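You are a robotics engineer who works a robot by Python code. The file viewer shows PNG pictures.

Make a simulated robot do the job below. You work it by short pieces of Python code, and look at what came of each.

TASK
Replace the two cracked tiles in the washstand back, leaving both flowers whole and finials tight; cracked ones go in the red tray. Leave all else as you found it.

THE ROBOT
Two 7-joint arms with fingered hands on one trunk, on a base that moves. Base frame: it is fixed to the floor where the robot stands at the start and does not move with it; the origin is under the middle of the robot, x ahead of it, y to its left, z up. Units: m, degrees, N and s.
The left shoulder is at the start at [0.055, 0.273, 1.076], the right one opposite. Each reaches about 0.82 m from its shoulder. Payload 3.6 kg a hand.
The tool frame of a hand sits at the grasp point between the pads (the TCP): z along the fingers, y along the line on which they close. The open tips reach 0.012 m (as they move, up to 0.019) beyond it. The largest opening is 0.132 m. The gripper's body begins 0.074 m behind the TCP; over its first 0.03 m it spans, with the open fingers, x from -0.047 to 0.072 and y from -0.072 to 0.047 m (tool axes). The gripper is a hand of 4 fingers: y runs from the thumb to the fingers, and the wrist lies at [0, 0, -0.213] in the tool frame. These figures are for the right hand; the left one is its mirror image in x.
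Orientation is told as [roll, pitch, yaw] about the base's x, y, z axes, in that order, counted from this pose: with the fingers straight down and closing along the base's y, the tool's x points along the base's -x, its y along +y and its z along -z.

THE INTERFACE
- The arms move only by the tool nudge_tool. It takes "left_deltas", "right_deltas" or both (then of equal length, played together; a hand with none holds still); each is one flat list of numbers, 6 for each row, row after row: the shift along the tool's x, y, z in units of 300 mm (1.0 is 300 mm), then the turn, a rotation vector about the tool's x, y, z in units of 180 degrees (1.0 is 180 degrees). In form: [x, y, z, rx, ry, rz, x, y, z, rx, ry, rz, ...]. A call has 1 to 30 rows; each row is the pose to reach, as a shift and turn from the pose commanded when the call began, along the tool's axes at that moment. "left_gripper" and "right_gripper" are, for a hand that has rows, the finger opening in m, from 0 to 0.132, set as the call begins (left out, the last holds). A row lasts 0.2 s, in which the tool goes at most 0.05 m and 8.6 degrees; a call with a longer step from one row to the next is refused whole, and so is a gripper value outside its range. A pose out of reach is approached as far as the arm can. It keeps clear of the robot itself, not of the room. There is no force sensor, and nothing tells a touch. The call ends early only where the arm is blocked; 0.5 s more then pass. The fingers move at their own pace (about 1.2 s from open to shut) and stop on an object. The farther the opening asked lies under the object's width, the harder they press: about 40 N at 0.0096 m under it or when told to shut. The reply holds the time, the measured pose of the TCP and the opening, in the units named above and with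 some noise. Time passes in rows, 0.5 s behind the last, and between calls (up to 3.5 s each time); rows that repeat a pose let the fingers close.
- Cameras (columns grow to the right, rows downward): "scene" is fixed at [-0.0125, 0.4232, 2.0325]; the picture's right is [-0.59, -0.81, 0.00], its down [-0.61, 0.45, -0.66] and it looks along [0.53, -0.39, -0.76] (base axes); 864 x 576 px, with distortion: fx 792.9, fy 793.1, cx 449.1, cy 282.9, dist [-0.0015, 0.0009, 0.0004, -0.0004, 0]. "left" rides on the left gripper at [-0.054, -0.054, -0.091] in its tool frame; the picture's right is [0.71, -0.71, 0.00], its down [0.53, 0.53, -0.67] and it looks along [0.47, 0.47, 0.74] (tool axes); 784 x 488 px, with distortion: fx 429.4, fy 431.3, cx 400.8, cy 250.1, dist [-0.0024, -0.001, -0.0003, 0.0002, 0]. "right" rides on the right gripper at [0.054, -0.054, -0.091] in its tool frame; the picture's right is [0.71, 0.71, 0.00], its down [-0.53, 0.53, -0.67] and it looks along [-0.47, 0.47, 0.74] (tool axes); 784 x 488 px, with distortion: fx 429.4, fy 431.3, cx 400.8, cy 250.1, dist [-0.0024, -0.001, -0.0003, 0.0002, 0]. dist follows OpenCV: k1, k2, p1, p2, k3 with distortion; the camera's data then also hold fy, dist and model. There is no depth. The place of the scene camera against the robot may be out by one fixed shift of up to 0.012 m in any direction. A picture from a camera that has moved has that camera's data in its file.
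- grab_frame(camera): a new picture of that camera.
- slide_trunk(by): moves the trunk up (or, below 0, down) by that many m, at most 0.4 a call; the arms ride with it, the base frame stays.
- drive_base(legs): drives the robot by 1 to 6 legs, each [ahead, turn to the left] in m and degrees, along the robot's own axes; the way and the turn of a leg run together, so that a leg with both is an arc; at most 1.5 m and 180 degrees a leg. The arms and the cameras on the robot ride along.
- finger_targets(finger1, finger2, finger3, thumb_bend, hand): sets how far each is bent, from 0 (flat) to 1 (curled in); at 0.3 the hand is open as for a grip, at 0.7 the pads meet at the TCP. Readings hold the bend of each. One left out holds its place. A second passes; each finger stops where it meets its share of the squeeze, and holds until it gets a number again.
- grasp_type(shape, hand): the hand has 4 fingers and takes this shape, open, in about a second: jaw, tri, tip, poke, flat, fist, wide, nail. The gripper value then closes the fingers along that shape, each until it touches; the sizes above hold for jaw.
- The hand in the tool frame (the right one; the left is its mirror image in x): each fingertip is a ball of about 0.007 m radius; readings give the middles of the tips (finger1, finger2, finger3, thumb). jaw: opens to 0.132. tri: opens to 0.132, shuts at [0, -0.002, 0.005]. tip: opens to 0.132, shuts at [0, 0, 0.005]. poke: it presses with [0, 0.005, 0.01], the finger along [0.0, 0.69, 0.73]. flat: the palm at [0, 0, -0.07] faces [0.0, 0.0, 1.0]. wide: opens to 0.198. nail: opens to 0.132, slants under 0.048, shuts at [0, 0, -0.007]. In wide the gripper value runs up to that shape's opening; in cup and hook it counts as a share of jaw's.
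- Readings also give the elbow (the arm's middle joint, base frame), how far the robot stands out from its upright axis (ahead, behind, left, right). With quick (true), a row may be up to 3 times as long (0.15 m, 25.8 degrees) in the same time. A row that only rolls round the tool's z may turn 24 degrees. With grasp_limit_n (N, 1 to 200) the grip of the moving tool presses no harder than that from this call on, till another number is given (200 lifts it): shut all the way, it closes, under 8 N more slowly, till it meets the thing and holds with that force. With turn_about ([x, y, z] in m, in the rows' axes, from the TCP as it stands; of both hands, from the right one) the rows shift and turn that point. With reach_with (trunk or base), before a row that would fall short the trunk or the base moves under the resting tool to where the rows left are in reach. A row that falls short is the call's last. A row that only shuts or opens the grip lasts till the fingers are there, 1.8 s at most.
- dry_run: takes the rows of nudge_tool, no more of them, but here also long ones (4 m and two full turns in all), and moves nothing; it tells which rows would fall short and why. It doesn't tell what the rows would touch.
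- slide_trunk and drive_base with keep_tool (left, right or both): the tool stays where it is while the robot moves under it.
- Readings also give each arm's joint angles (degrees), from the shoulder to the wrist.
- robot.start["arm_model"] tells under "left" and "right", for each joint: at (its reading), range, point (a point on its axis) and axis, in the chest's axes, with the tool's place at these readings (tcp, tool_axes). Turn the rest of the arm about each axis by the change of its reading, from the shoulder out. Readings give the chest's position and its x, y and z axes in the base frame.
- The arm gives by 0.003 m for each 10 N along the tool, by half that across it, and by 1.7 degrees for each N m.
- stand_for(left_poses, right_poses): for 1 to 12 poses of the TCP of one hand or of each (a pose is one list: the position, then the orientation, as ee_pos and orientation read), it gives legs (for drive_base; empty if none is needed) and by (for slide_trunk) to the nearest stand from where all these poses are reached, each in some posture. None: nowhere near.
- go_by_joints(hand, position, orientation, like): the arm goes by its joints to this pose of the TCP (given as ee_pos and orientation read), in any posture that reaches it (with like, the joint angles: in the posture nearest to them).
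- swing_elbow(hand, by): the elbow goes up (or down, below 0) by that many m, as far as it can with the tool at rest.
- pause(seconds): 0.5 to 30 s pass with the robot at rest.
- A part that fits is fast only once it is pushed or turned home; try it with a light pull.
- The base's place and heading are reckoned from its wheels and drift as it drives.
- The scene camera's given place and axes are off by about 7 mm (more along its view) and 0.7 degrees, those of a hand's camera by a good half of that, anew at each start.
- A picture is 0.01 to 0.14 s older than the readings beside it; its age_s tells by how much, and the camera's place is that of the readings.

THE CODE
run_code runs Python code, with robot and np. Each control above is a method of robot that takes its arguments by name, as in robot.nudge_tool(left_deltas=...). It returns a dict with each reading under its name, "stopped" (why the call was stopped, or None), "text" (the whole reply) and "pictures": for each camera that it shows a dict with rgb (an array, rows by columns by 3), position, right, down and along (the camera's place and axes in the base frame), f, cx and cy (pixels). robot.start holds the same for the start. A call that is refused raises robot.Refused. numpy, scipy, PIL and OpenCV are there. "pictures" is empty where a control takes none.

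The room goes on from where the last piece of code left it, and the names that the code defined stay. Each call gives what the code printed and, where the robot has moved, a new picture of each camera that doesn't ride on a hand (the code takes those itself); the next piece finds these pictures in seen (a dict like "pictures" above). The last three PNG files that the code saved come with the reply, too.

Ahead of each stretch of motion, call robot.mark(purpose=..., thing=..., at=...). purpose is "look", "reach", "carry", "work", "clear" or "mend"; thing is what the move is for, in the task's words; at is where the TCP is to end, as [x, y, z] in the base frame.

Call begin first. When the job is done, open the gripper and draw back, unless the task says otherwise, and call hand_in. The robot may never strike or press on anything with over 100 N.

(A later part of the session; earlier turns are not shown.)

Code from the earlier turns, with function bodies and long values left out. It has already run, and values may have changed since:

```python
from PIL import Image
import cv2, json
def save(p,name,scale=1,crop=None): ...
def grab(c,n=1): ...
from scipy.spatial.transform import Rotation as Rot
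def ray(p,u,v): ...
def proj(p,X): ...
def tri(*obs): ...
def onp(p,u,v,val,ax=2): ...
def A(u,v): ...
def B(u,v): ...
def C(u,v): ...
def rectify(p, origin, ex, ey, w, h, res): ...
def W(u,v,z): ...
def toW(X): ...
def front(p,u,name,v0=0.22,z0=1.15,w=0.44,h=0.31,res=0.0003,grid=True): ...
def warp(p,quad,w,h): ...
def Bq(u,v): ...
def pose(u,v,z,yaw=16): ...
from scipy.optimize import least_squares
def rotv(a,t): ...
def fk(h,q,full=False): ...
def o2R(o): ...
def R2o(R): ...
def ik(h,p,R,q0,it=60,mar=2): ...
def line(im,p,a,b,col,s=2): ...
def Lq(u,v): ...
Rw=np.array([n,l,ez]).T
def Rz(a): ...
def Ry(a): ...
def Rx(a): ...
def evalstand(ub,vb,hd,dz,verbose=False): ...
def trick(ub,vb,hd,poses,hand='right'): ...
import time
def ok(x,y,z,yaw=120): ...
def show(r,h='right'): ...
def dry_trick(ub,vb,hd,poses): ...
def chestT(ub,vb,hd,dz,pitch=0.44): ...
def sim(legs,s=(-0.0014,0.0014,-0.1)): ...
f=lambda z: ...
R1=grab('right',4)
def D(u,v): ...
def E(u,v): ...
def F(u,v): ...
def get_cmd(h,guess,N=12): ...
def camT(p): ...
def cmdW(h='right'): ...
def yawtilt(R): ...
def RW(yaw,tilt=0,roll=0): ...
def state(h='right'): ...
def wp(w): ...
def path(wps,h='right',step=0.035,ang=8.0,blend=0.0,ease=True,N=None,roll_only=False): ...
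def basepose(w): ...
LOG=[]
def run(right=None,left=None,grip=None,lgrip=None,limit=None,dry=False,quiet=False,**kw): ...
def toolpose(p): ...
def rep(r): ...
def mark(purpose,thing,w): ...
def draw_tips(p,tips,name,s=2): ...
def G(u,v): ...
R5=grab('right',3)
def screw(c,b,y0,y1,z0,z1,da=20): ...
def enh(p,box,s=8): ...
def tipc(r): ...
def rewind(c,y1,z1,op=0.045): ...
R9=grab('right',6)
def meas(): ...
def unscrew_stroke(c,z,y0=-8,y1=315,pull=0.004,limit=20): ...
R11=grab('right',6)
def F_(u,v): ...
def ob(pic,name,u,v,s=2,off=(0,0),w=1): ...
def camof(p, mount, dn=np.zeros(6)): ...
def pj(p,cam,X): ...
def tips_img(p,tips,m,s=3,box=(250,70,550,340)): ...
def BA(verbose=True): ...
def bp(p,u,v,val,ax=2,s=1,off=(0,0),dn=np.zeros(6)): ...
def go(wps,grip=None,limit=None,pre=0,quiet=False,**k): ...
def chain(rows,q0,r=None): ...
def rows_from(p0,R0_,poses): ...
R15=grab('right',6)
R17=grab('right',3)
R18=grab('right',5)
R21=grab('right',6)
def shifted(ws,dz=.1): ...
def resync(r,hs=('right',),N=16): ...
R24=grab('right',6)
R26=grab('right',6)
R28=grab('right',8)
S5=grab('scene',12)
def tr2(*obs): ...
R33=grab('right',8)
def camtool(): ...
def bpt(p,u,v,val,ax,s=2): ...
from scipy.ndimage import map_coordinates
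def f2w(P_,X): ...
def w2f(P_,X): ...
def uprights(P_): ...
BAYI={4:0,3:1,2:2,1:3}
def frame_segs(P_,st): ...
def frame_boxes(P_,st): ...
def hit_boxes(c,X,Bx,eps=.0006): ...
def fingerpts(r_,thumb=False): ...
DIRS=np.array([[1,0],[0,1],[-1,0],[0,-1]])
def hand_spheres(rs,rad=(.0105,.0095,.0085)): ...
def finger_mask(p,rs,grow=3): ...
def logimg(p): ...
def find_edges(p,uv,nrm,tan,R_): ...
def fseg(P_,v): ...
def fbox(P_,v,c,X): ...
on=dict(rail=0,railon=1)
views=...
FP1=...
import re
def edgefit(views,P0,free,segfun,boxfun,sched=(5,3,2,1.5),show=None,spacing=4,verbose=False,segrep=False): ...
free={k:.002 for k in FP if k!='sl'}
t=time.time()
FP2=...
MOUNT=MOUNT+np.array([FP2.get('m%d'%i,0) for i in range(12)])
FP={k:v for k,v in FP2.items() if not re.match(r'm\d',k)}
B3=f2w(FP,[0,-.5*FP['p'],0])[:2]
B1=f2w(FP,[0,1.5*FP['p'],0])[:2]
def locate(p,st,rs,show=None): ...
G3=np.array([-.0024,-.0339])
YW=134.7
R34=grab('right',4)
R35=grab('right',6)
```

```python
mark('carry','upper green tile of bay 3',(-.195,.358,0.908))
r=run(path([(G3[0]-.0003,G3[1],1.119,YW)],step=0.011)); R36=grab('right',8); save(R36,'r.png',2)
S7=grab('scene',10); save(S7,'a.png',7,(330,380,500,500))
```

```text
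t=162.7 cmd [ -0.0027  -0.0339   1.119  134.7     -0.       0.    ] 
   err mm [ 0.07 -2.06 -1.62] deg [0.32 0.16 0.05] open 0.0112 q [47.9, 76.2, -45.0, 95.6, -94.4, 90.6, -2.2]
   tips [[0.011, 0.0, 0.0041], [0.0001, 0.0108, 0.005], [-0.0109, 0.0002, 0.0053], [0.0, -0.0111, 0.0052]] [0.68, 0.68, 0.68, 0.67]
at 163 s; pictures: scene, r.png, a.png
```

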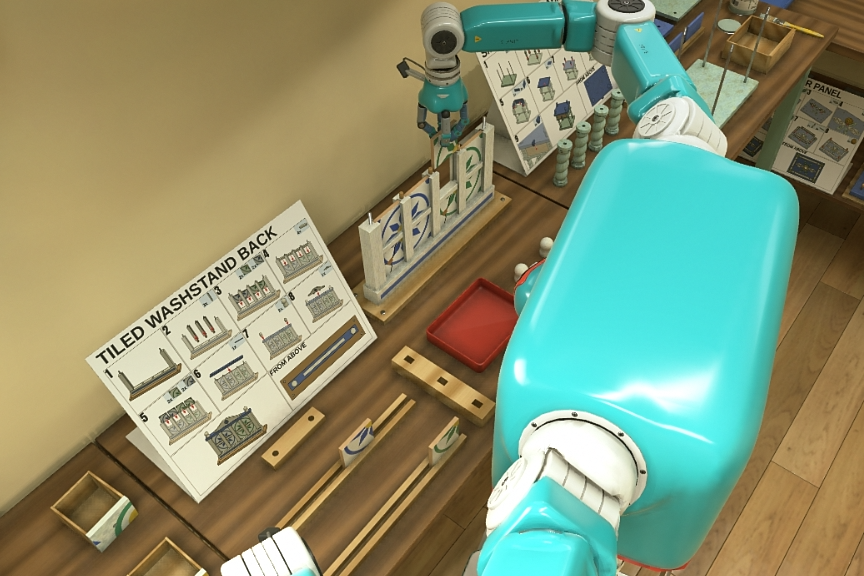

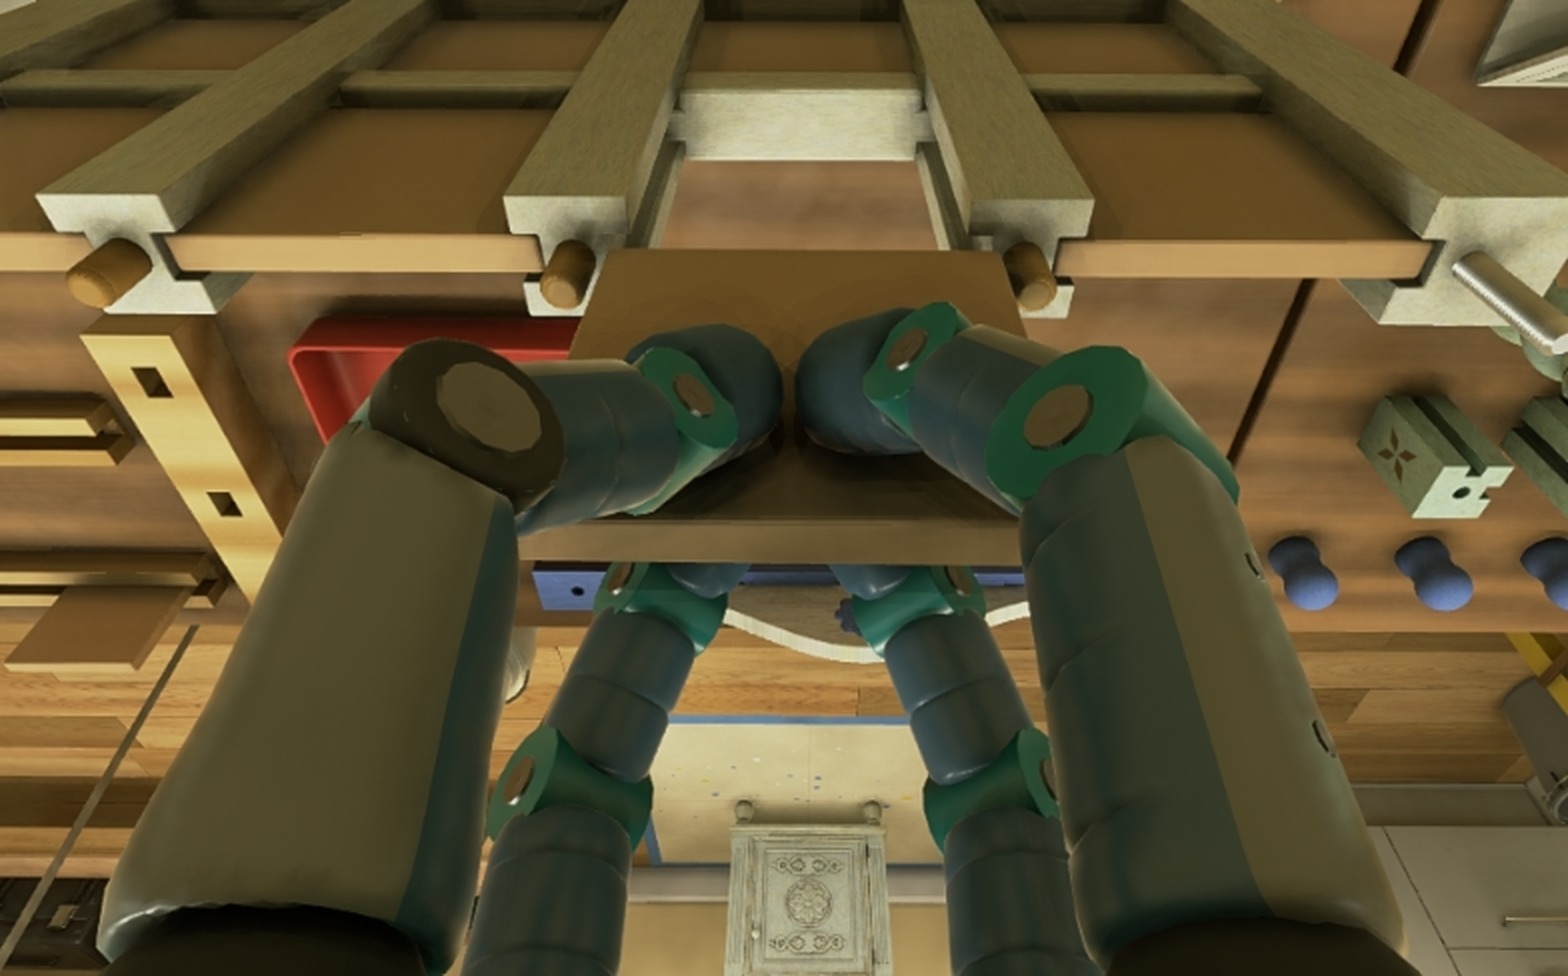

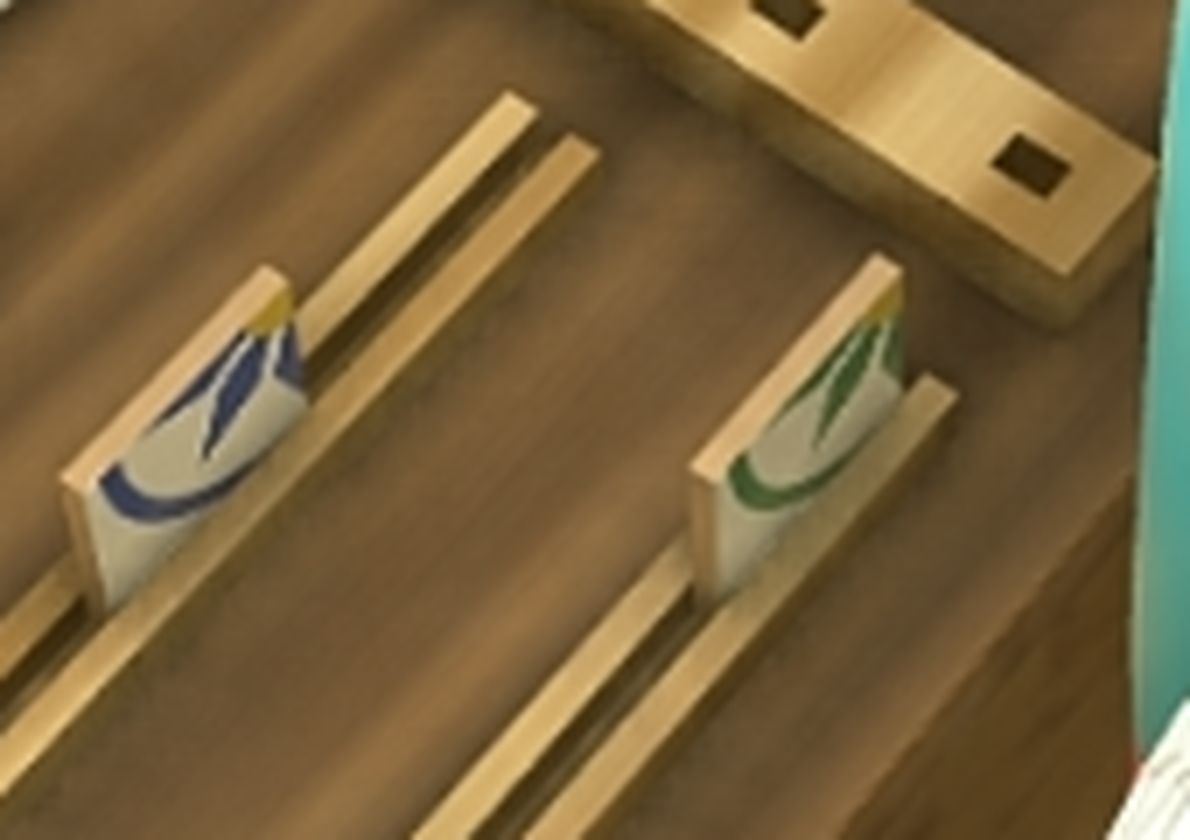

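```python
for nme,(u,v) in dict(b1=(508,92),b2=(538,110),b3=(570,135),b4=(600,153),f3=(928,373),f4=(958,394)).items(): print(nme,bp(S7,u,v,.867,2,7,(330,380)))
for nme,(u,v) in dict(blR=(265,264),blRf=(290,278),blL=(62,478),blLf=(84,491),gR=(881,252),gRf=(903,267),gL=(690,467),gLf=(714,482)).items(): print(nme,bp(S7,u,v,.9245,2,7,(330,380)))
for nme,(u,v) in dict(b1=(85,417),b2=(95,436),b3=(106,449),b4=(116,466),f1=(190,572),f2=(196,586),f3=(206,596),f4=(212,608)).items(): print('R36',nme,bp(R36,u,v,.867,2,2))
print(bp(R36,5,668,.9245,2,2),bp(R36,135,669,.9245,2,2),tr2((R36,135,669),(R35,47,800)))
# rack model
RK=dict(ub=-.194,uf=-.304,pb=0.,pf=0.,ve=.316,sw=.005,bw=.0135,zr=.867,zt=.9235,vg=.3585,vb=.4445,dg=0.,db=0.,tw=.035,tt=.0036)
def rack_segs(P_,v):
    S={};st=v.get('rk',dict(g=1,b=1))
    for k in 'bf':
        def T(du,vv,z): return np.array([P_['u'+k]+du-(vv-.4)*P_['p'+k],vv,z])
        for j,du in enumerate((P_['bw'],P_['sw'],-P_['sw'],-P_['bw'])):
            for m,(a,b) in enumerate([(P_['ve']+.003,.42),(.42,.52),(.52,.655)]): S['%s%d%d'%(k,j,m)]=(T(du,a,P_['zr']),T(du,b,P_['zr']),0)
        S[k+'e0']=(T(P_['bw']-.0015,P_['ve'],P_['zr']),T(P_['sw']+.0015,P_['ve'],P_['zr']),0);S[k+'e1']=(T(-P_['bw']+.0015,P_['ve'],P_['zr']),T(-P_['sw']-.0015,P_['ve'],P_['zr']),0)
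    for k,rk in (('g','f'),('b','b')):
        if not st.get(k): continue
        uc=P_['u'+rk]+P_['d'+k];vc=P_['v'+k]
        for sg in (1,-1):
            S['T%st%d'%(k,sg)]=([uc+sg*P_['tt'],vc-.032,P_['zt']],[uc+sg*P_['tt'],vc+.032,P_['zt']],0)
            S['T%se%d'%(k,sg)]=([uc-.002,vc+sg*P_['tw'],P_['zt']],[uc+.002,vc+sg*P_['tw'],P_['zt']],0)
            for s2 in (1,-1): S['T%sv%d%d'%(k,sg,s2)]=([uc+s2*P_['tt'],vc+sg*P_['tw'],P_['zt']-.003],[P_['u'+rk]+s2*P_['tt'],vc+sg*P_['tw'],P_['zr']+.003],0)
    return S
def rack_boxes(P_,v):
    st=v.get('rk',dict(g=1,b=1));Bx=[]
    for k,rk in (('g','f'),('b','b')):
        if st.get(k): uc=P_['u'+rk];Bx.append(([uc-.0040,P_['v'+k]-.0353,.85],[uc+.0040,P_['v'+k]+.0353,P_['zt']]))
    return Bx
def rbox(P_,v,c,X):
    o=hit_boxes(c,X,rack_boxes(P_,v),.0012)
    if 'st' in v: o|=hit_boxes(w2f(FP,c),w2f(FP,X),frame_boxes(FP,v['st']),-.001)
    if v['p']['f']>700: o|=X[:,1]>.6
    return o
```

```text
b1 [-0.18    0.3161  0.867 ]
b2 [-0.1893  0.3157  0.867 ]
b3 [-0.2001  0.3165  0.867 ]
b4 [-0.2093  0.3161  0.867 ]
f3 [-0.3099  0.3165  0.867 ]
f4 [-0.319   0.3167  0.867 ]
blR [-0.1918  0.4129  0.9245]
blRf [-0.1988  0.4122  0.9245]
blL [-0.1923  0.4817  0.9245]
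blLf [-0.1984  0.4812  0.9245]
gR [-0.3023  0.3248  0.9245]
gRf [-0.3087  0.3249  0.9245]
gL [-0.3019  0.3948  0.9245]
gLf [-0.3085  0.3945  0.9245]
R36 b1 [-0.1808  0.3141  0.867 ]
R36 b2 [-0.1925  0.3156  0.867 ]
R36 b3 [-0.2007  0.3145  0.867 ]
R36 b4 [-0.2118  0.3154  0.867 ]
R36 f1 [-0.2906  0.3147  0.867 ]
R36 f2 [-0.3025  0.3169  0.867 ]
R36 f3 [-0.3112  0.315   0.867 ]
R36 f4 [-0.3219  0.3164  0.867 ]
[-0.3047  0.3906  0.9245] [-0.305   0.3206  0.9245] [-0.3118  0.3268  0.9195]
at 163 s; pictures: none, as the robot has not moved
```

```python
RK.update(ub=-.1952,uf=-.3055,ve=.3158,sw=.0053,bw=.0147,vg=.3595,vb=.447,zt=.923)
rv=[dict(p=R36,rs=.013,st={3:2}),dict(p=R33,rs=.0245,st={}),dict(p=R35,rs=.014,st={}),dict(p=R5,rs=.017,st=on),dict(p=R1,rs=.073,st=on),dict(p=S7,sig=(.002,.001))]
RK1,dn=edgefit(rv,RK,dict(ub=.002,uf=.002,pb=.005,pf=.005,ve=.002,sw=.001,bw=.001,zr=.002,zt=.002,vg=.002,vb=.002,dg=.001,db=.001),rack_segs,rbox,sched=(3,2,1.5),verbose=True,show=[(0,'a.png',4,(0,150,200,360)),(3,'b.png',4,(300,270,480,440)),(5,'c.png',5,(240,370,500,576))])
# held tile, in a hand frame H (= W axes when the hand is upright at its working yaw), origin at the TCP
def tile_segs_H(P_,dims=(.0036,.035,.070)):
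    tt,tw,h=dims;Rr=Rot.from_rotvec([P_['ru'],P_['rv'],P_['rz']]).as_matrix();c=np.array([P_['tu'],P_['tv'],-.005]);top=P_['top']
    T=lambda a,b,z:c+Rr@np.array([a,b,z]);S={}
    for sg in (1,-1):
        S['top%d'%sg]=(T(sg*tt,-tw+.003,top),T(sg*tt,tw-.003,top),0)
        S['bot%d'%sg]=(T(sg*tt,-tw+.003,top-h),T(sg*tt,tw-.003,top-h),sg)
        for s2 in (1,-1): S['sd%d%d'%(sg,s2)]=(T(sg*tt,s2*tw,top-.003),T(sg*tt,s2*tw,top-h+.002),sg)
    return S,T
def fit_held(p,rs,yawref=135,P0=None,dims=(.0036,.035,.070),show=None,sched=(5,3,2,1.5),pri=None,segs=None,verbose=True):
    t,Rt=toolpose(p);t=toW(t);Hm=Rw.T@Rt@RW(yawref).T
    P0=dict(P0 or dict(tu=0,tv=0,top=.018,ru=0,rv=0,rz=0));segs=segs or tile_segs_H
    def sf(P_,v): return {k:(t+Hm@a,t+Hm@b,s_) for k,(a,b,s_) in segs(P_,dims)[0].items()}
    P_,dn=edgefit([dict(p=p,rs=rs,sig=(1e-6,1e-6))],P0,pri or dict(tu=.0008,tv=.003,top=.003,ru=.02,rv=.04,rz=.02),sf,lambda P_,v,c,X:np.zeros(len(X),bool),sched=sched,show=show,verbose=verbose)
    T=segs(P_,dims)[1];print('bottom centre in H (mm)',(T(0,0,P_['top']-dims[2])*1e3).round(2),'rot deg',np.degrees([P_['ru'],P_['rv'],P_['rz']]).round(2))
    return P_,T(0,0,P_['top']-dims[2])
HT,hb=fit_held(R36,.0115,show=[(0,'d.png',4,(240,100,540,300))])
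```

```text
{'ub': '-0.1964(0.5)', 'uf': '-0.3060(0.5)', 'pb': '-0.0030(1.0)', 'pf': '-0.0018(1.2)', 've': '0.3163(0.6)', 'sw': '0.0045(0.1)', 'bw': '0.0151(0.1)', 'zr': '0.8670(0.6)', 'zt': '0.9227(0.6)', 'vg': '0.3594(0.6)', 'vb': '0.4468(0.7)', 'dg': '-0.0003(0.2)', 'db': '-0.0000(0.2)'}
  dn [0.26 0.31 0.15] [ 0.04 -0.01 -0.08] 174 med|e| 0.16
  dn [ 0.34 -0.32  0.01] [-0.03 -0.   -0.04] 115 med|e| 0.21
  dn [-0.11  0.26  0.3 ] [0.07 0.03 0.01] 72 med|e| 0.23
  dn [-0.1  -0.01 -0.16] [-0.03 -0.02 -0.01] 243 med|e| 0.11
  dn [-0.12 -0.26 -0.26] [-0.05  0.    0.04] 77 med|e| 0.11
  dn [-1.28 -0.01 -0.16] [-0.01  0.03  0.01] 370 med|e| 0.11
{'tu': '0.0011(0.2)', 'tv': '-0.0013(0.5)', 'top': '0.0207(0.3)', 'ru': '-0.0001(10.1)', 'rv': '0.0123(2.6)', 'rz': '-0.0038(5.8)'}
  dn [-0.  0. -0.] [0. 0. 0.] 53 med|e| 0.09
bottom centre in H (mm) [  0.52  -1.29 -54.33] rot deg [-0.    0.71 -0.22]
at 163 s; pictures: b.png, c.png, d.png
```

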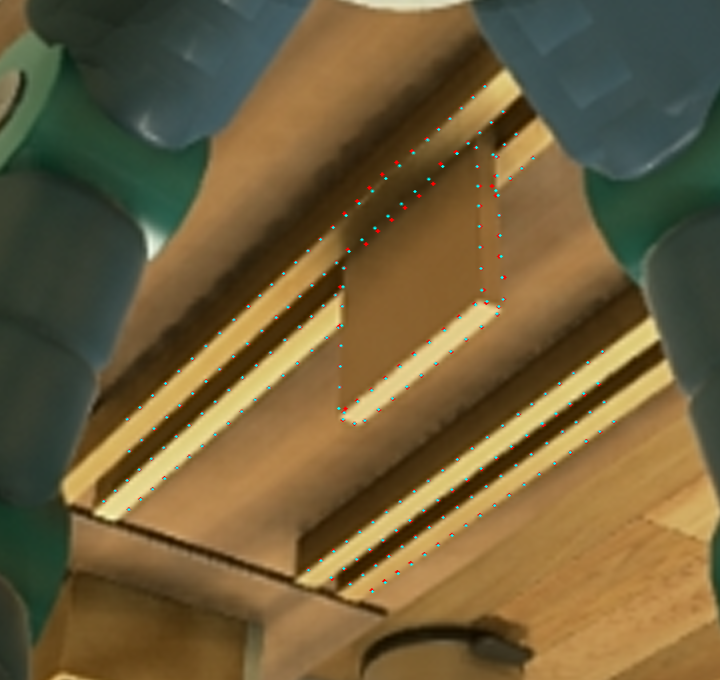

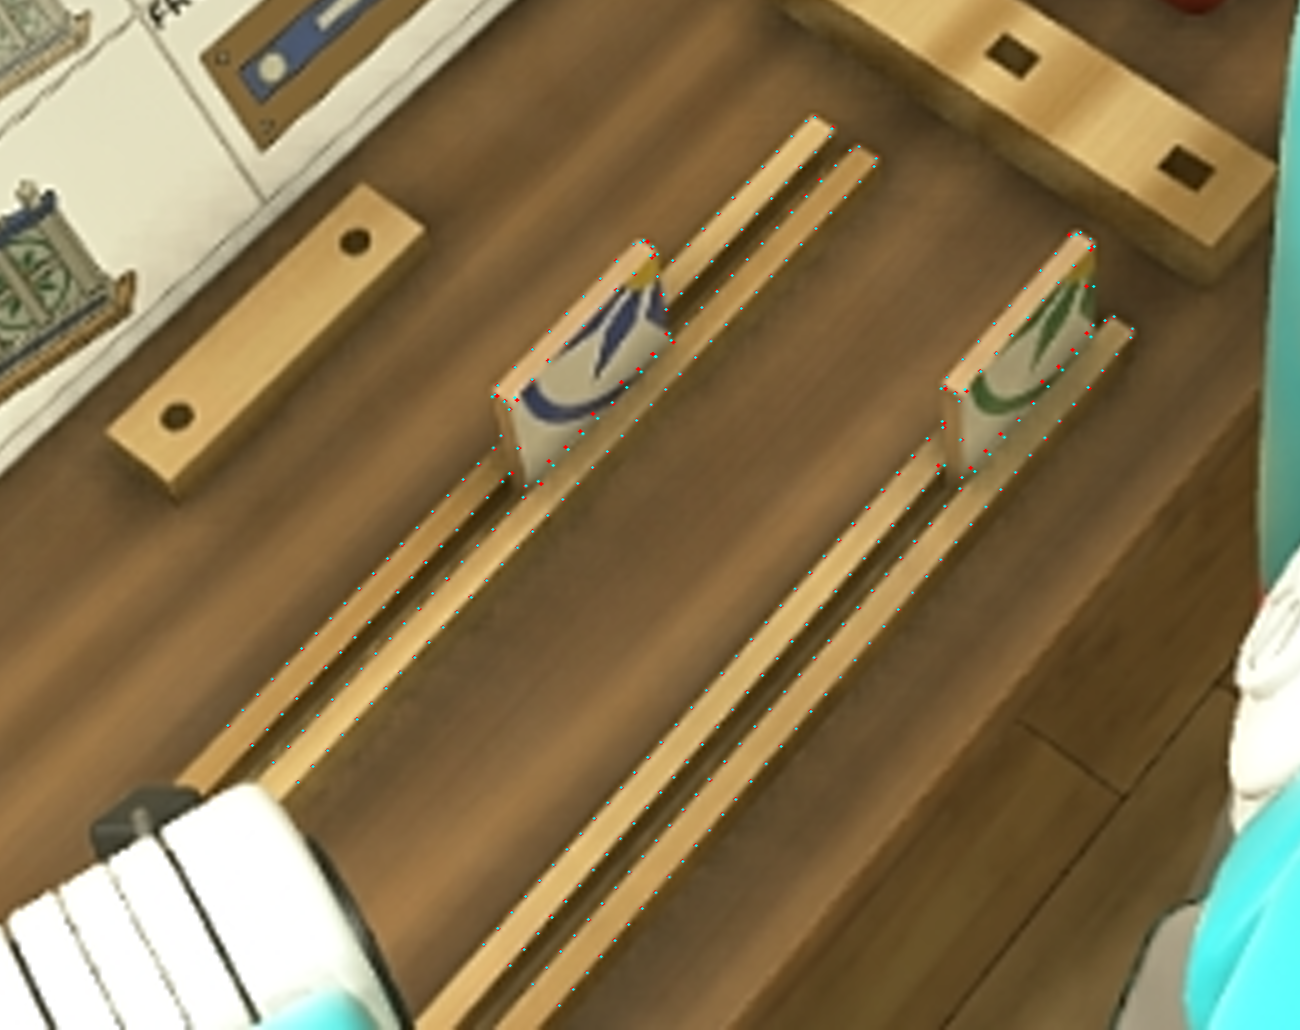

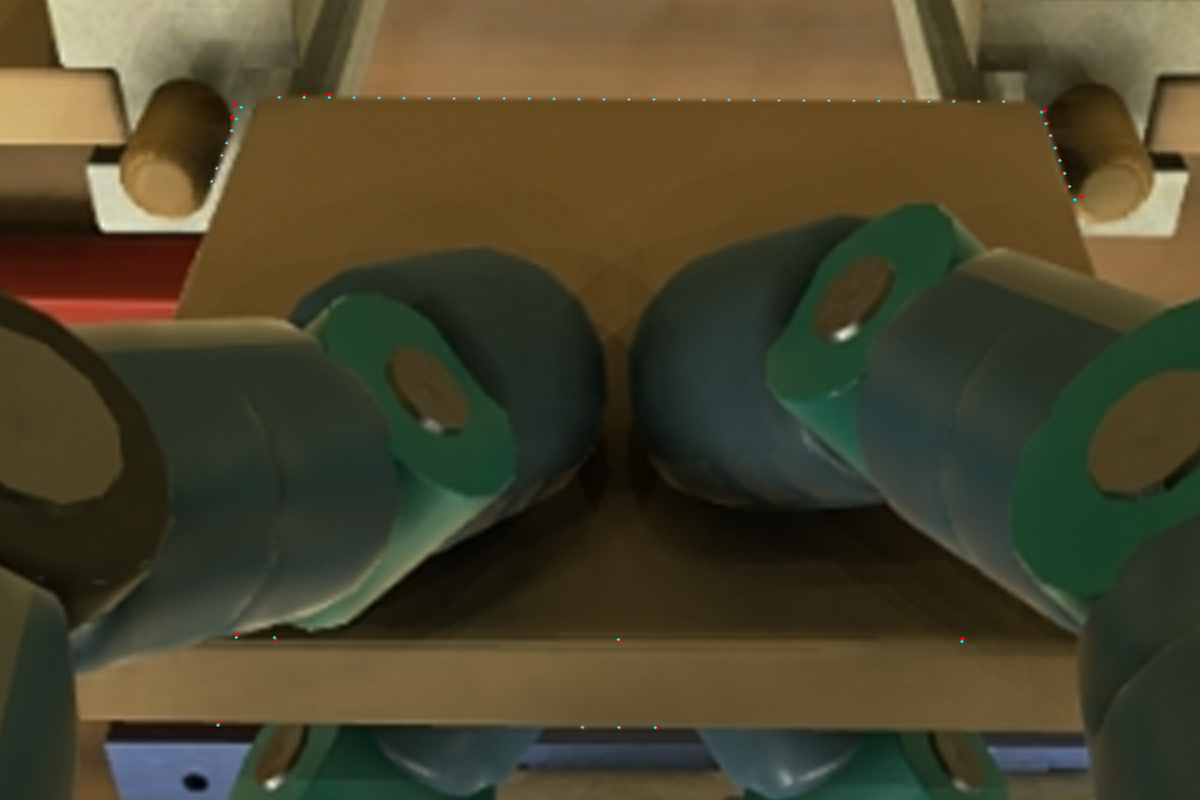

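```python
RK=RK1
def first_edge(p,uv,nrm,tan,Rin,Rout,thr=.05):
    L=logimg(p);ts=np.arange(-Rin-1,Rout+1.01,.25);prof=0
    for o in (-1,0,1):
        q=uv[:,None,:]+ts[None,:,None]*nrm[:,None,:]+o*tan[:,None,:]
        prof=prof+np.stack([map_coordinates(L[...,k],[q[...,1],q[...,0]],order=1,mode='nearest') for k in range(3)],-1)/3
    g=np.linalg.norm(prof[:,4:]-prof[:,:-4],axis=2);tg=ts[2:-2];d=np.zeros(len(uv));ok=np.zeros(len(uv),bool)
    for k in range(len(uv)):
        th_=max(thr,.3*g[k].max());c=[i for i in range(1,len(tg)-1) if g[k,i]>th_ and g[k,i]>=g[k,i-1] and g[k,i]>g[k,i+1]]
        if c:
            i=c[0];w=np.clip(g[k]-.6*g[k,i],0,None)*(np.abs(tg-tg[i])<=1.0);d[k]=(w*tg).sum()/w.sum();ok[k]=True
    return d,ok
def near_mask(p,rs,ks=(0,3),grow=1):
    m=np.zeros(p['rgb'].shape[:2],'uint8');cam=camtool()
    for x,y,z,rad,k in hand_spheres(rs if np.ndim(rs) else [rs]*4,rad=(.0095,.0088,.008)):
        if k not in ks: continue
        X=np.array([x,y,z]);d=((X-cam[0])@cam[1])
        if d[2]<.012: continue
        u=pj(p,cam,X)[0];cv2.circle(m,(int(u[0]),int(u[1])),int(rad*p['f']*np.linalg.norm(d)/d[2]**2+grow),1,-1)
    return m
def fit_tile(p,rs,yawref=135,tilt=0,P0=None,dims=(.0036,.035,.070),show=None,sched=(6,4,2.5),side=1,ks=(0,3),pri=None,use=('bot','sd','top')):
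    Rh=RW(yawref,tilt);c,M=camtool();cam=(Rh@c,Rh@M)   # camera in H
    names=['tu','tv','top','ru','rv','rz'];P0=dict(P0 or dict(tu=0,tv=0,top=.018,ru=0,rv=0,rz=0));x=np.array([P0[k] for k in names]);x0=x.copy()
    pri=np.array(pri or [.001,.003,.003,.03,.05,.03]);mask=near_mask(p,rs,ks)
    def segs(x):
        S,T=tile_segs_H(dict(zip(names,x)),dims);ctr=T(side*dims[0],0,x[2]-dims[2]/2);o={}
        for k,(a,b,s_) in S.items():
            if k=='top%d'%-side and 'top' in use: o[k]=(a,b,T(side*dims[0],0,x[2]))
            elif (k=='top%d'%side and 'top' in use) or (k=='bot%d'%side and 'bot' in use) or (k in('sd%d1'%side,'sd%d-1'%side) and 'sd' in use): o[k]=(a,b,ctr)
        return o,T
    for R_ in sched:
        S,T=segs(x);M_=[]
        for k,(a,b,ci) in S.items():
            t=np.linspace(0,1,40);uv=pj(p,cam,a+t[:,None]*(b-a));ok=(uv[:,0]>8)&(uv[:,0]<775)&(uv[:,1]>8)&(uv[:,1]<480);ok[ok]&=mask[uv[ok,1].astype(int),uv[ok,0].astype(int)]==0
            if not ok.any(): continue
            tn=(uv[-1]-uv[0]);tn/=np.linalg.norm(tn);nr=tn[::-1]*[1,-1];nr*=np.sign(nr@(uv.mean(0)-pj(p,cam,ci)[0]))
            d,g=first_edge(p,uv[ok],np.tile(nr,(ok.sum(),1)),np.tile(tn,(ok.sum(),1)),R_,R_)
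            if g.any(): M_.append((k,t[ok][g],(uv[ok]+d[:,None]*nr)[g],nr))
        def res(x,parts=False):
            S,T=segs(x);r=[(pj(p,cam,S[k][0]+t[:,None]*(S[k][1]-S[k][0]))-q)@nr for k,t,q,nr in M_]
            if parts: return r
            e=np.concatenate(r);return np.r_[np.sign(e)*np.sqrt(2*(np.sqrt(1+(e/.3)**2)-1))*.5,(x-x0)/pri]
        s=least_squares(res,x,x_scale=1e-3);x=s.x
    S,T=segs(x);b_=T(0,0,x[2]-dims[2])
    print('held: tu,tv,top mm',(x[:3]*1e3).round(2),'rot deg',np.degrees(x[3:]).round(2),'bottom',(b_*1e3).round(2),{m[0]:(len(e),round(float(np.median(e)),2),round(float(np.median(np.abs(e))),2)) for m,e in zip(M_,res(x,True))})
    if show:
        fn,sc,box=show;im=cv2.resize(p['rgb'],None,fx=sc,fy=sc,interpolation=cv2.INTER_CUBIC)
        for k,t,q,nr in M_:
            uv=(pj(p,cam,S[k][0]+t[:,None]*(S[k][1]-S[k][0]))+.5)*sc-.5
            for a,b in zip(uv,(q+.5)*sc-.5): cv2.circle(im,(int(b[0]*16),int(b[1]*16)),26,(255,0,0),-1,cv2.LINE_AA,4);cv2.circle(im,(int(a[0]*16),int(a[1]*16)),14,(0,255,255),-1,cv2.LINE_AA,4)
        Image.fromarray(im[int(box[1]*sc):int(box[3]*sc),int(box[0]*sc):int(box[2]*sc)]).save(fn)
    return dict(zip(names,x)),b_
HT,hb=fit_tile(R36,.0115,show=('d.png',4,(240,100,540,300)))
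t,Rt=locate(R36,{3:2},.0115)
print('tile bottom in frame',w2f(FP,t+Rt@RW(135).T@hb))
```

```text
held: tu,tv,top mm [-0.39 -1.23 18.84] rot deg [-0.7  -0.01  0.21] bottom [ -0.39  -1.86 -56.16] {'top1': (31, 2.12, 2.12), 'bot1': (40, -0.06, 0.06), 'sd11': (11, 0.32, 0.32), 'sd1-1': (14, 0.15, 0.19), 'top-1': (32, -0.51, 0.51)}
true tcp [-0.0019 -0.0346  1.1173] frame [ 0.0008 -0.0408  1.1173] yaw 135.01 tilt 0.11 roll 0.11 true-cmd mm [ 0.79 -0.72 -1.69]
tile bottom in frame [ 0.0006 -0.0426  1.0611]
at 163 s; pictures: d.png
```

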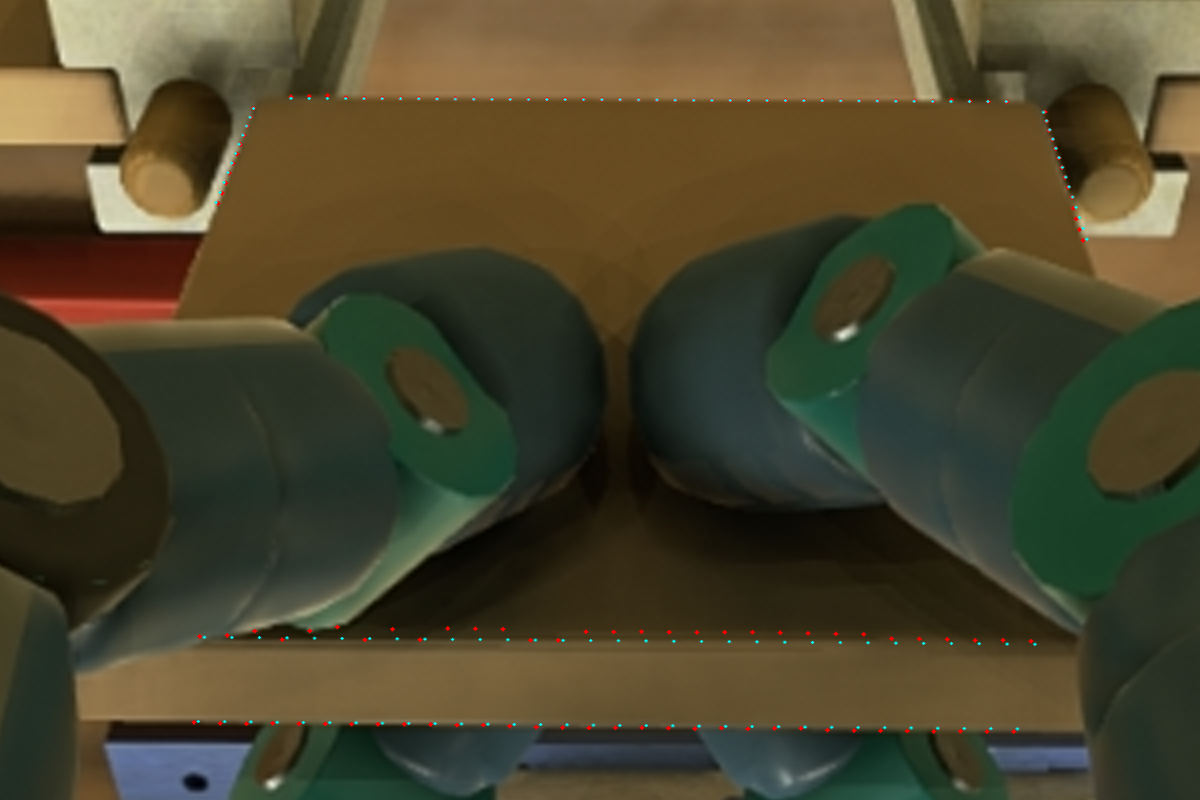

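```python
K3=np.array([-.1965,.359])
r=go([(G3[0],G3[1],1.14,YW),(-.13,.08,1.13,YW),(K3[0]+.0008,K3[1]+.002,1.0,YW),(K3[0]+.0008,K3[1]+.002,.931,YW)],blend=[.015,.08,.05])
R37=grab('right',8); save(R37,'r.png',2)
HT,hb=fit_tile(R37,.0115,P0=HT,show=('d.png',4,(240,100,540,300)),sched=(4,2,1.5))
```

```text
t=166.8 cmd [ -0.1957   0.361    0.931  134.7     -0.       0.    ] 
   err mm [ 1.28 -0.2  -1.67] deg [0.27 0.12 0.1 ] open 0.0112 q [54.9, 15.3, -74.2, 88.5, -124.1, 86.1, 50.9]
   tips [[0.0106, 0.0003, 0.0048], [0.0, 0.0114, 0.004], [-0.0109, 0.0002, 0.0053], [-0.0001, -0.0106, 0.0042]] [0.68, 0.68, 0.68, 0.67]
held: tu,tv,top mm [-0.44 -1.04 18.6 ] rot deg [-0.39 -0.53  0.28] bottom [  0.03  -1.39 -56.4 ] {'top1': (31, 0.28, 0.29), 'bot1': (40, -0.02, 0.04), 'sd11': (11, 0.33, 0.38), 'sd1-1': (14, 0.25, 0.42), 'top-1': (33, -0.27, 0.27)}
at 167 s; pictures: scene, r.png, d.png
```

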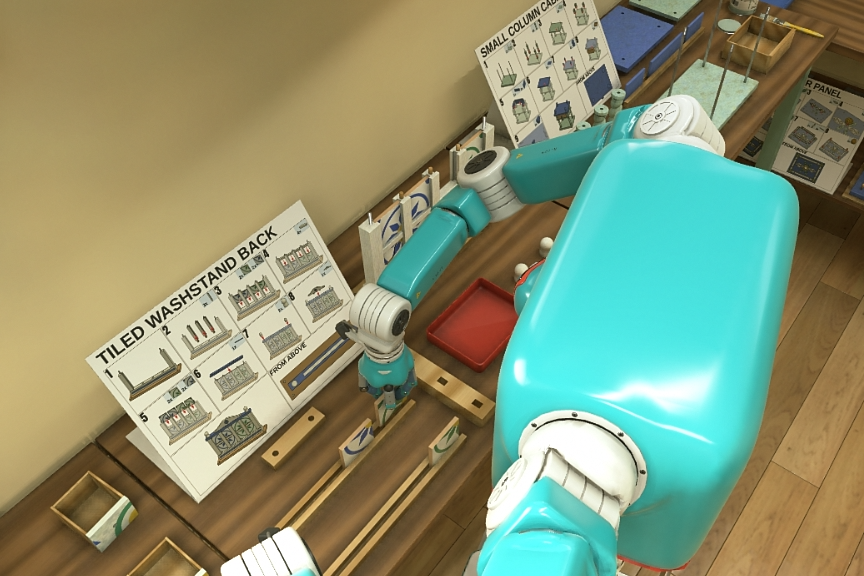

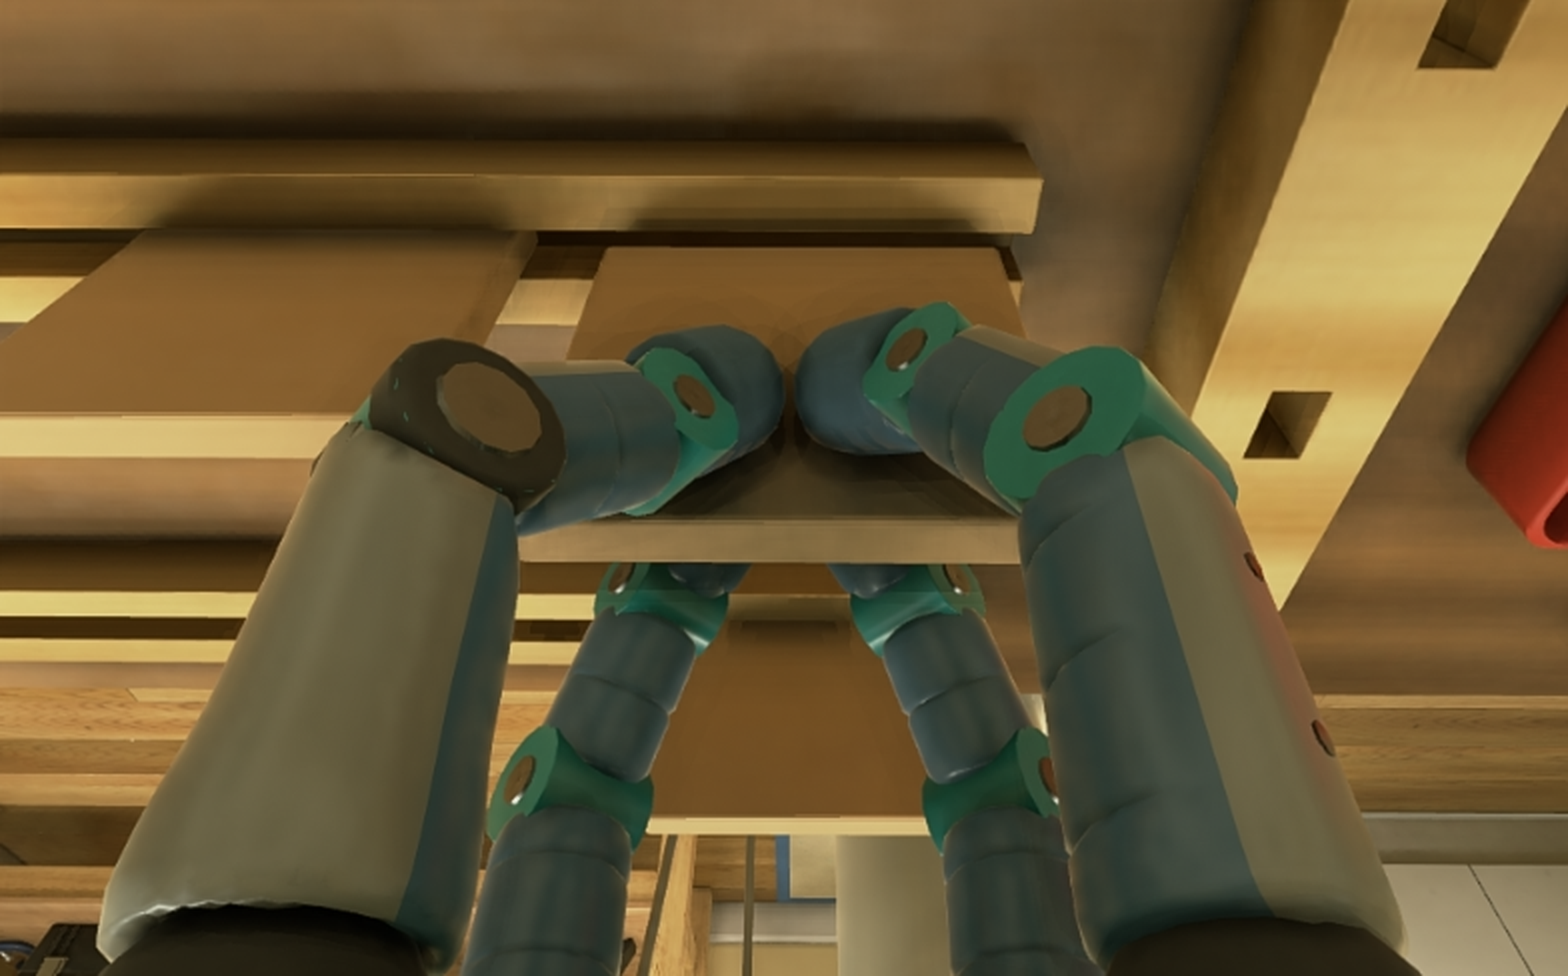

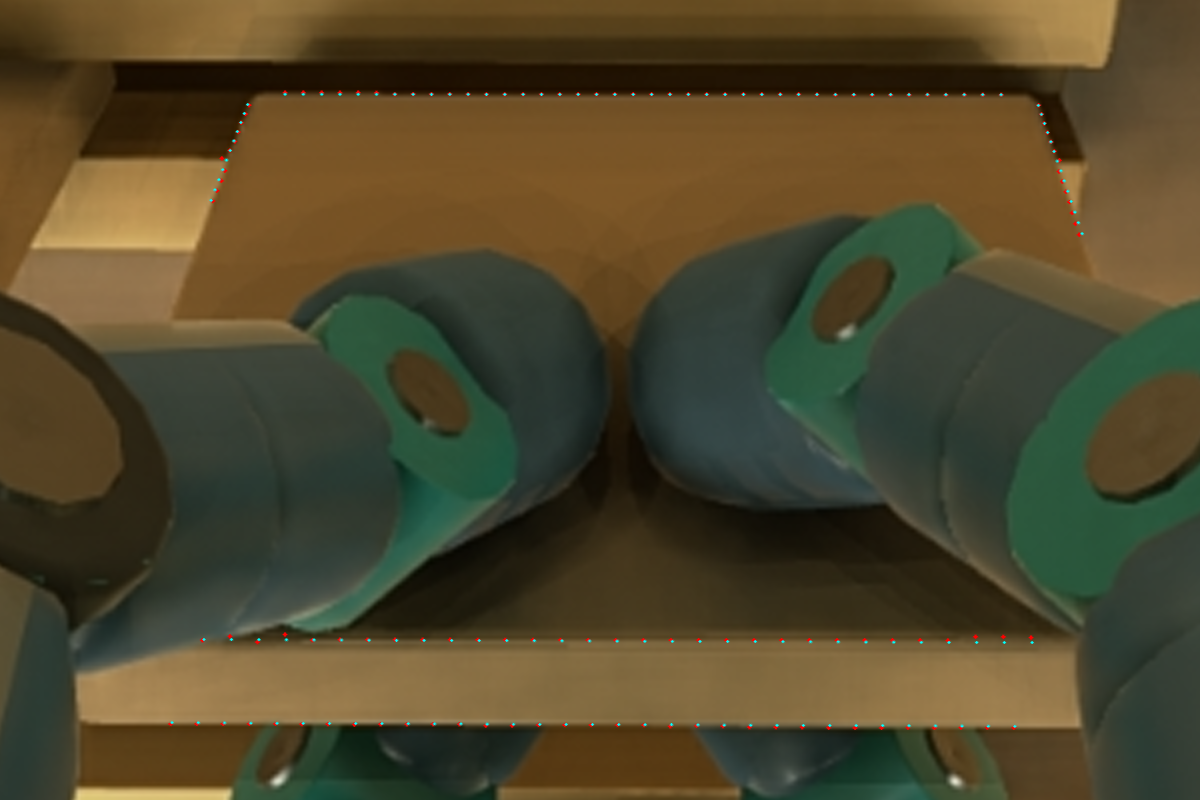

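```python
print('elbow',toW(LOG[-1]['right_elbow']))
def held_box(p,HT,dims=(.0036,.035,.070)):
    t=toW(toolpose(p)[0]);z=t[2]-.005+HT['top'];return ([t[0]-dims[0]-.002,t[1]+HT['tv']-dims[1]-.003,z-dims[2]-.002],[t[0]+dims[0]+.002,t[1]+HT['tv']+dims[1]+.003,z+.002])
def locate_rack(p,rs,rk,hbx=None,show=None,free={}):
    v=dict(p=p,rs=rs,rk=rk,sig=(.001,.0012))
    def bx(P_,v,c,X): return rbox(P_,v,c,X)|(hit_boxes(c,X,[hbx],0) if hbx else False)
    P_,dn=edgefit([v],RK,free,rack_segs,bx,sched=(6,4,2.5,1.5),show=show,verbose=True)
    t,Rt=toolpose(p);t=toW(t)+dn[0,:3];Rt=Rot.from_rotvec(dn[0,3:]).as_matrix()@Rw.T@Rt;y,ln=yawtilt(Rt);s=state()
    print('true tcp',t,'yaw %.2f tilt %.2f roll %.2f'%(y,-ln[1],ln[0]),'true-cmd mm',((t-s[:3])*1e3).round(2));return t,Rt,P_
t,Rt,_=locate_rack(R37,.0115,dict(g=1,b=1),held_box(R37,HT),show=[(0,'a.png',2,None)],free=dict(sw=.0005,bw=.0005))
b_=t+Rt@RW(135).T@hb;print('bottom',b_,'slot u',RK['ub']-(b_[1]-.4)*RK['pb'])
```

```text
elbow [-0.1896  0.0729  1.1807]
{'sw': '0.0047(0.0)', 'bw': '0.0149(0.1)'}
  dn [-1.17 -0.65  0.26] [-0.02 -0.01 -0.03] 290 med|e| 0.19
true tcp [-0.1956  0.3602  0.9296] yaw 134.94 tilt 0.13 roll 0.08 true-cmd mm [ 0.11 -0.85 -1.41]
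bottom [-0.1954  0.3588  0.8732] slot u -0.19654060531847264
at 167 s; pictures: a.png
```

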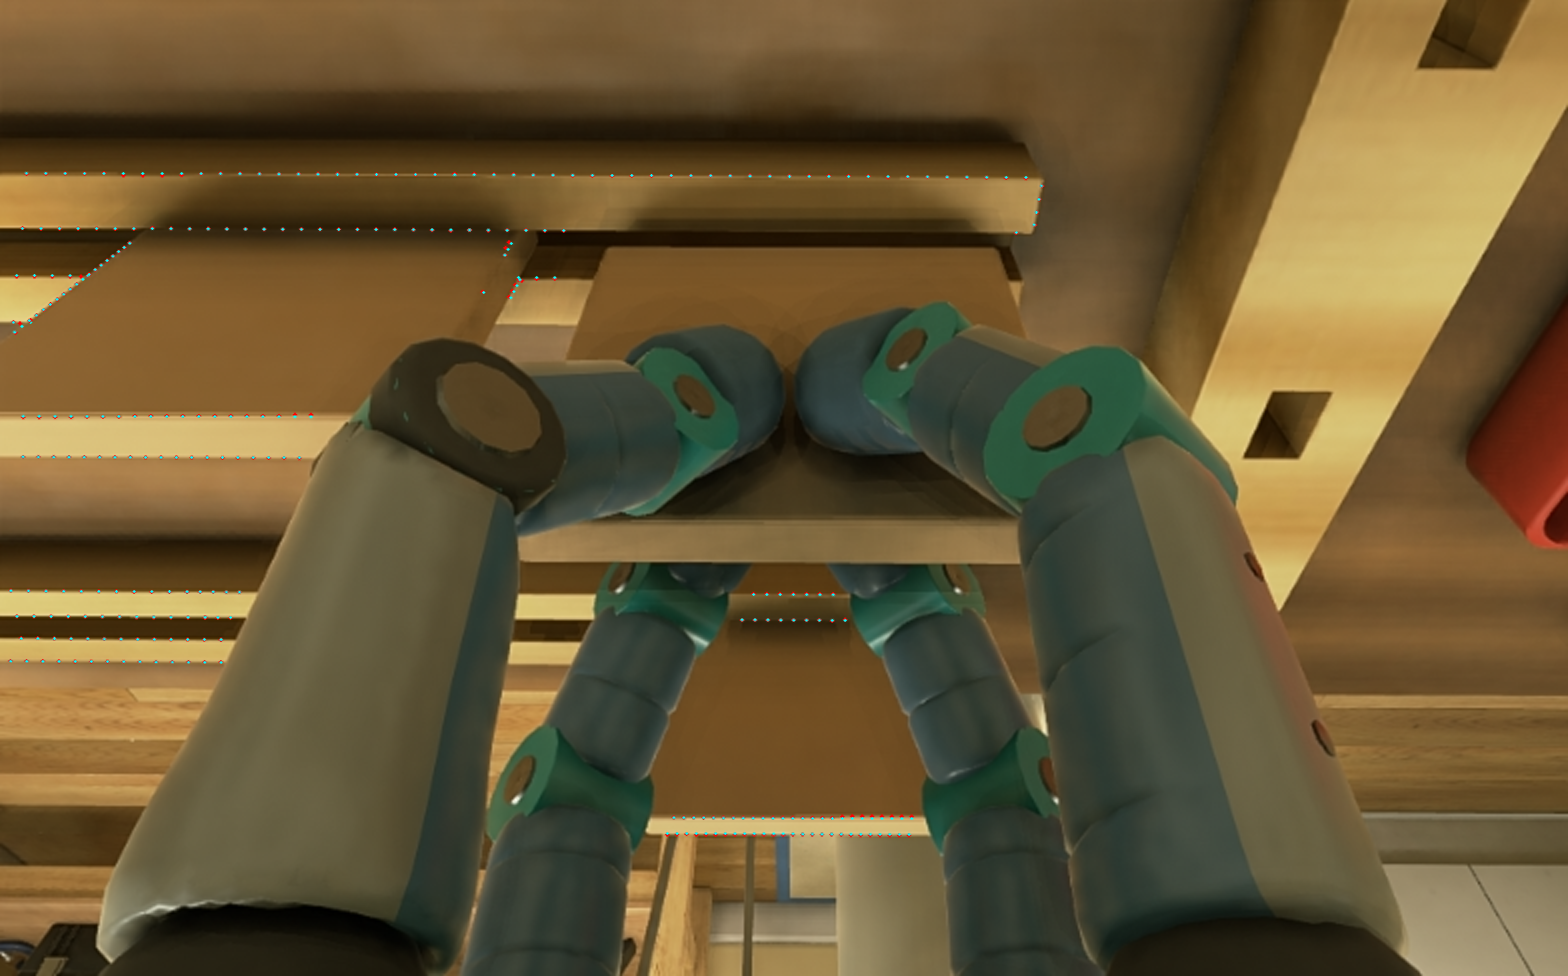

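```python
K3c=np.array([-.1968,.361])
r=run([wp((*K3c,.9285,YW))]+[wp((*K3c,z,YW)) for z in (.926,.9235,.921)],quiet=True)
p=grab('right',3);H2,hb2=fit_tile(p,.0115,P0=HT,sched=(3,1.5),use=('top','sd'));m=meas();print(m)
assert abs(H2['top']-HT['top'])<.0015 and m[2]<.9215
r=run(path([(*K3c,.9103,YW)],step=0.004)); R38=grab('right',6); save(R38,'r.png',2)
H2,hb2=fit_tile(R38,.0115,P0=HT,sched=(3,1.5),use=('top','sd'))
```

```text
held: tu,tv,top mm [ 2.2   0.55 22.49] rot deg [-1.99  3.38  1.86] bottom [ -0.58  -1.15 -52.4 ] {'top1': (28, 0.14, 0.21), 'sd11': (9, -0.02, 0.87), 'sd1-1': (13, -0.14, 0.33), 'top-1': (31, -0.06, 0.08)}
[-0.1968  0.3595  0.9207]
Traceback (most recent call last):
  File "code61", line 5, in <module>
    assert abs(H2['top']-HT['top'])<.0015 and m[2]<.9215
           ^^^^^^^^^^^^^^^^^^^^^^^^^^^^^^^^^^^^^^^^^^^^^
AssertionError
at 168 s; pictures: scene
```

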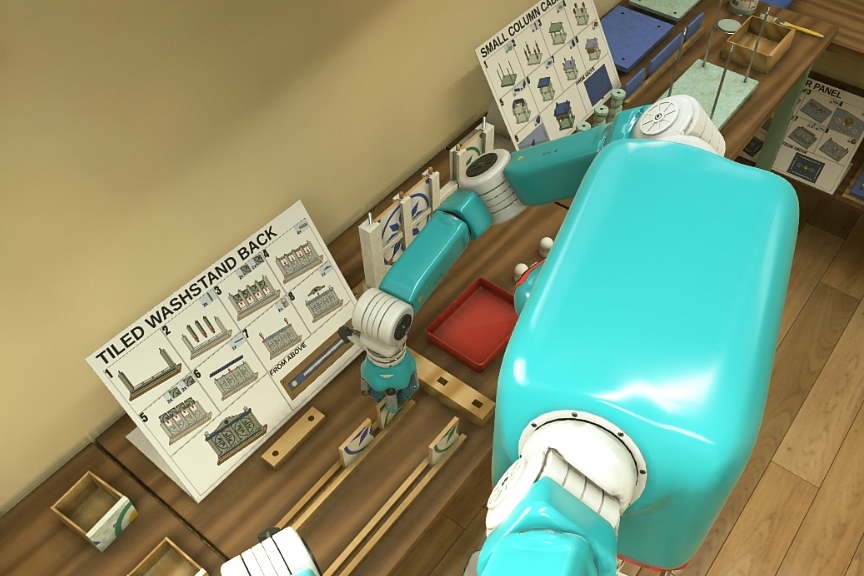

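```python
p=grab('right',8); R38=p
a=cv2.resize(R37['rgb'][90:300,240:540],None,fx=4,fy=4,interpolation=cv2.INTER_CUBIC);b=cv2.resize(p['rgb'][90:300,240:540],None,fx=4,fy=4,interpolation=cv2.INTER_CUBIC)
Image.fromarray(np.vstack([a,b])).save('a.png'); rep(LOG[-1])
```

```text
t=168.1 cmd [ -0.1968   0.361    0.921  134.7     -0.       0.    ] 
   err mm [ 0.01 -1.5  -0.34] deg [0.23 0.25 0.09] open 0.0112 q [54.1, 15.1, -75.0, 87.8, -124.9, 85.0, 50.8]
   tips [[0.0106, 0.0003, 0.0048], [0.0, 0.0114, 0.004], [-0.0109, 0.0002, 0.0053], [-0.0001, -0.0106, 0.0042]] [0.68, 0.68, 0.68, 0.67]
at 168 s; pictures: a.png
```

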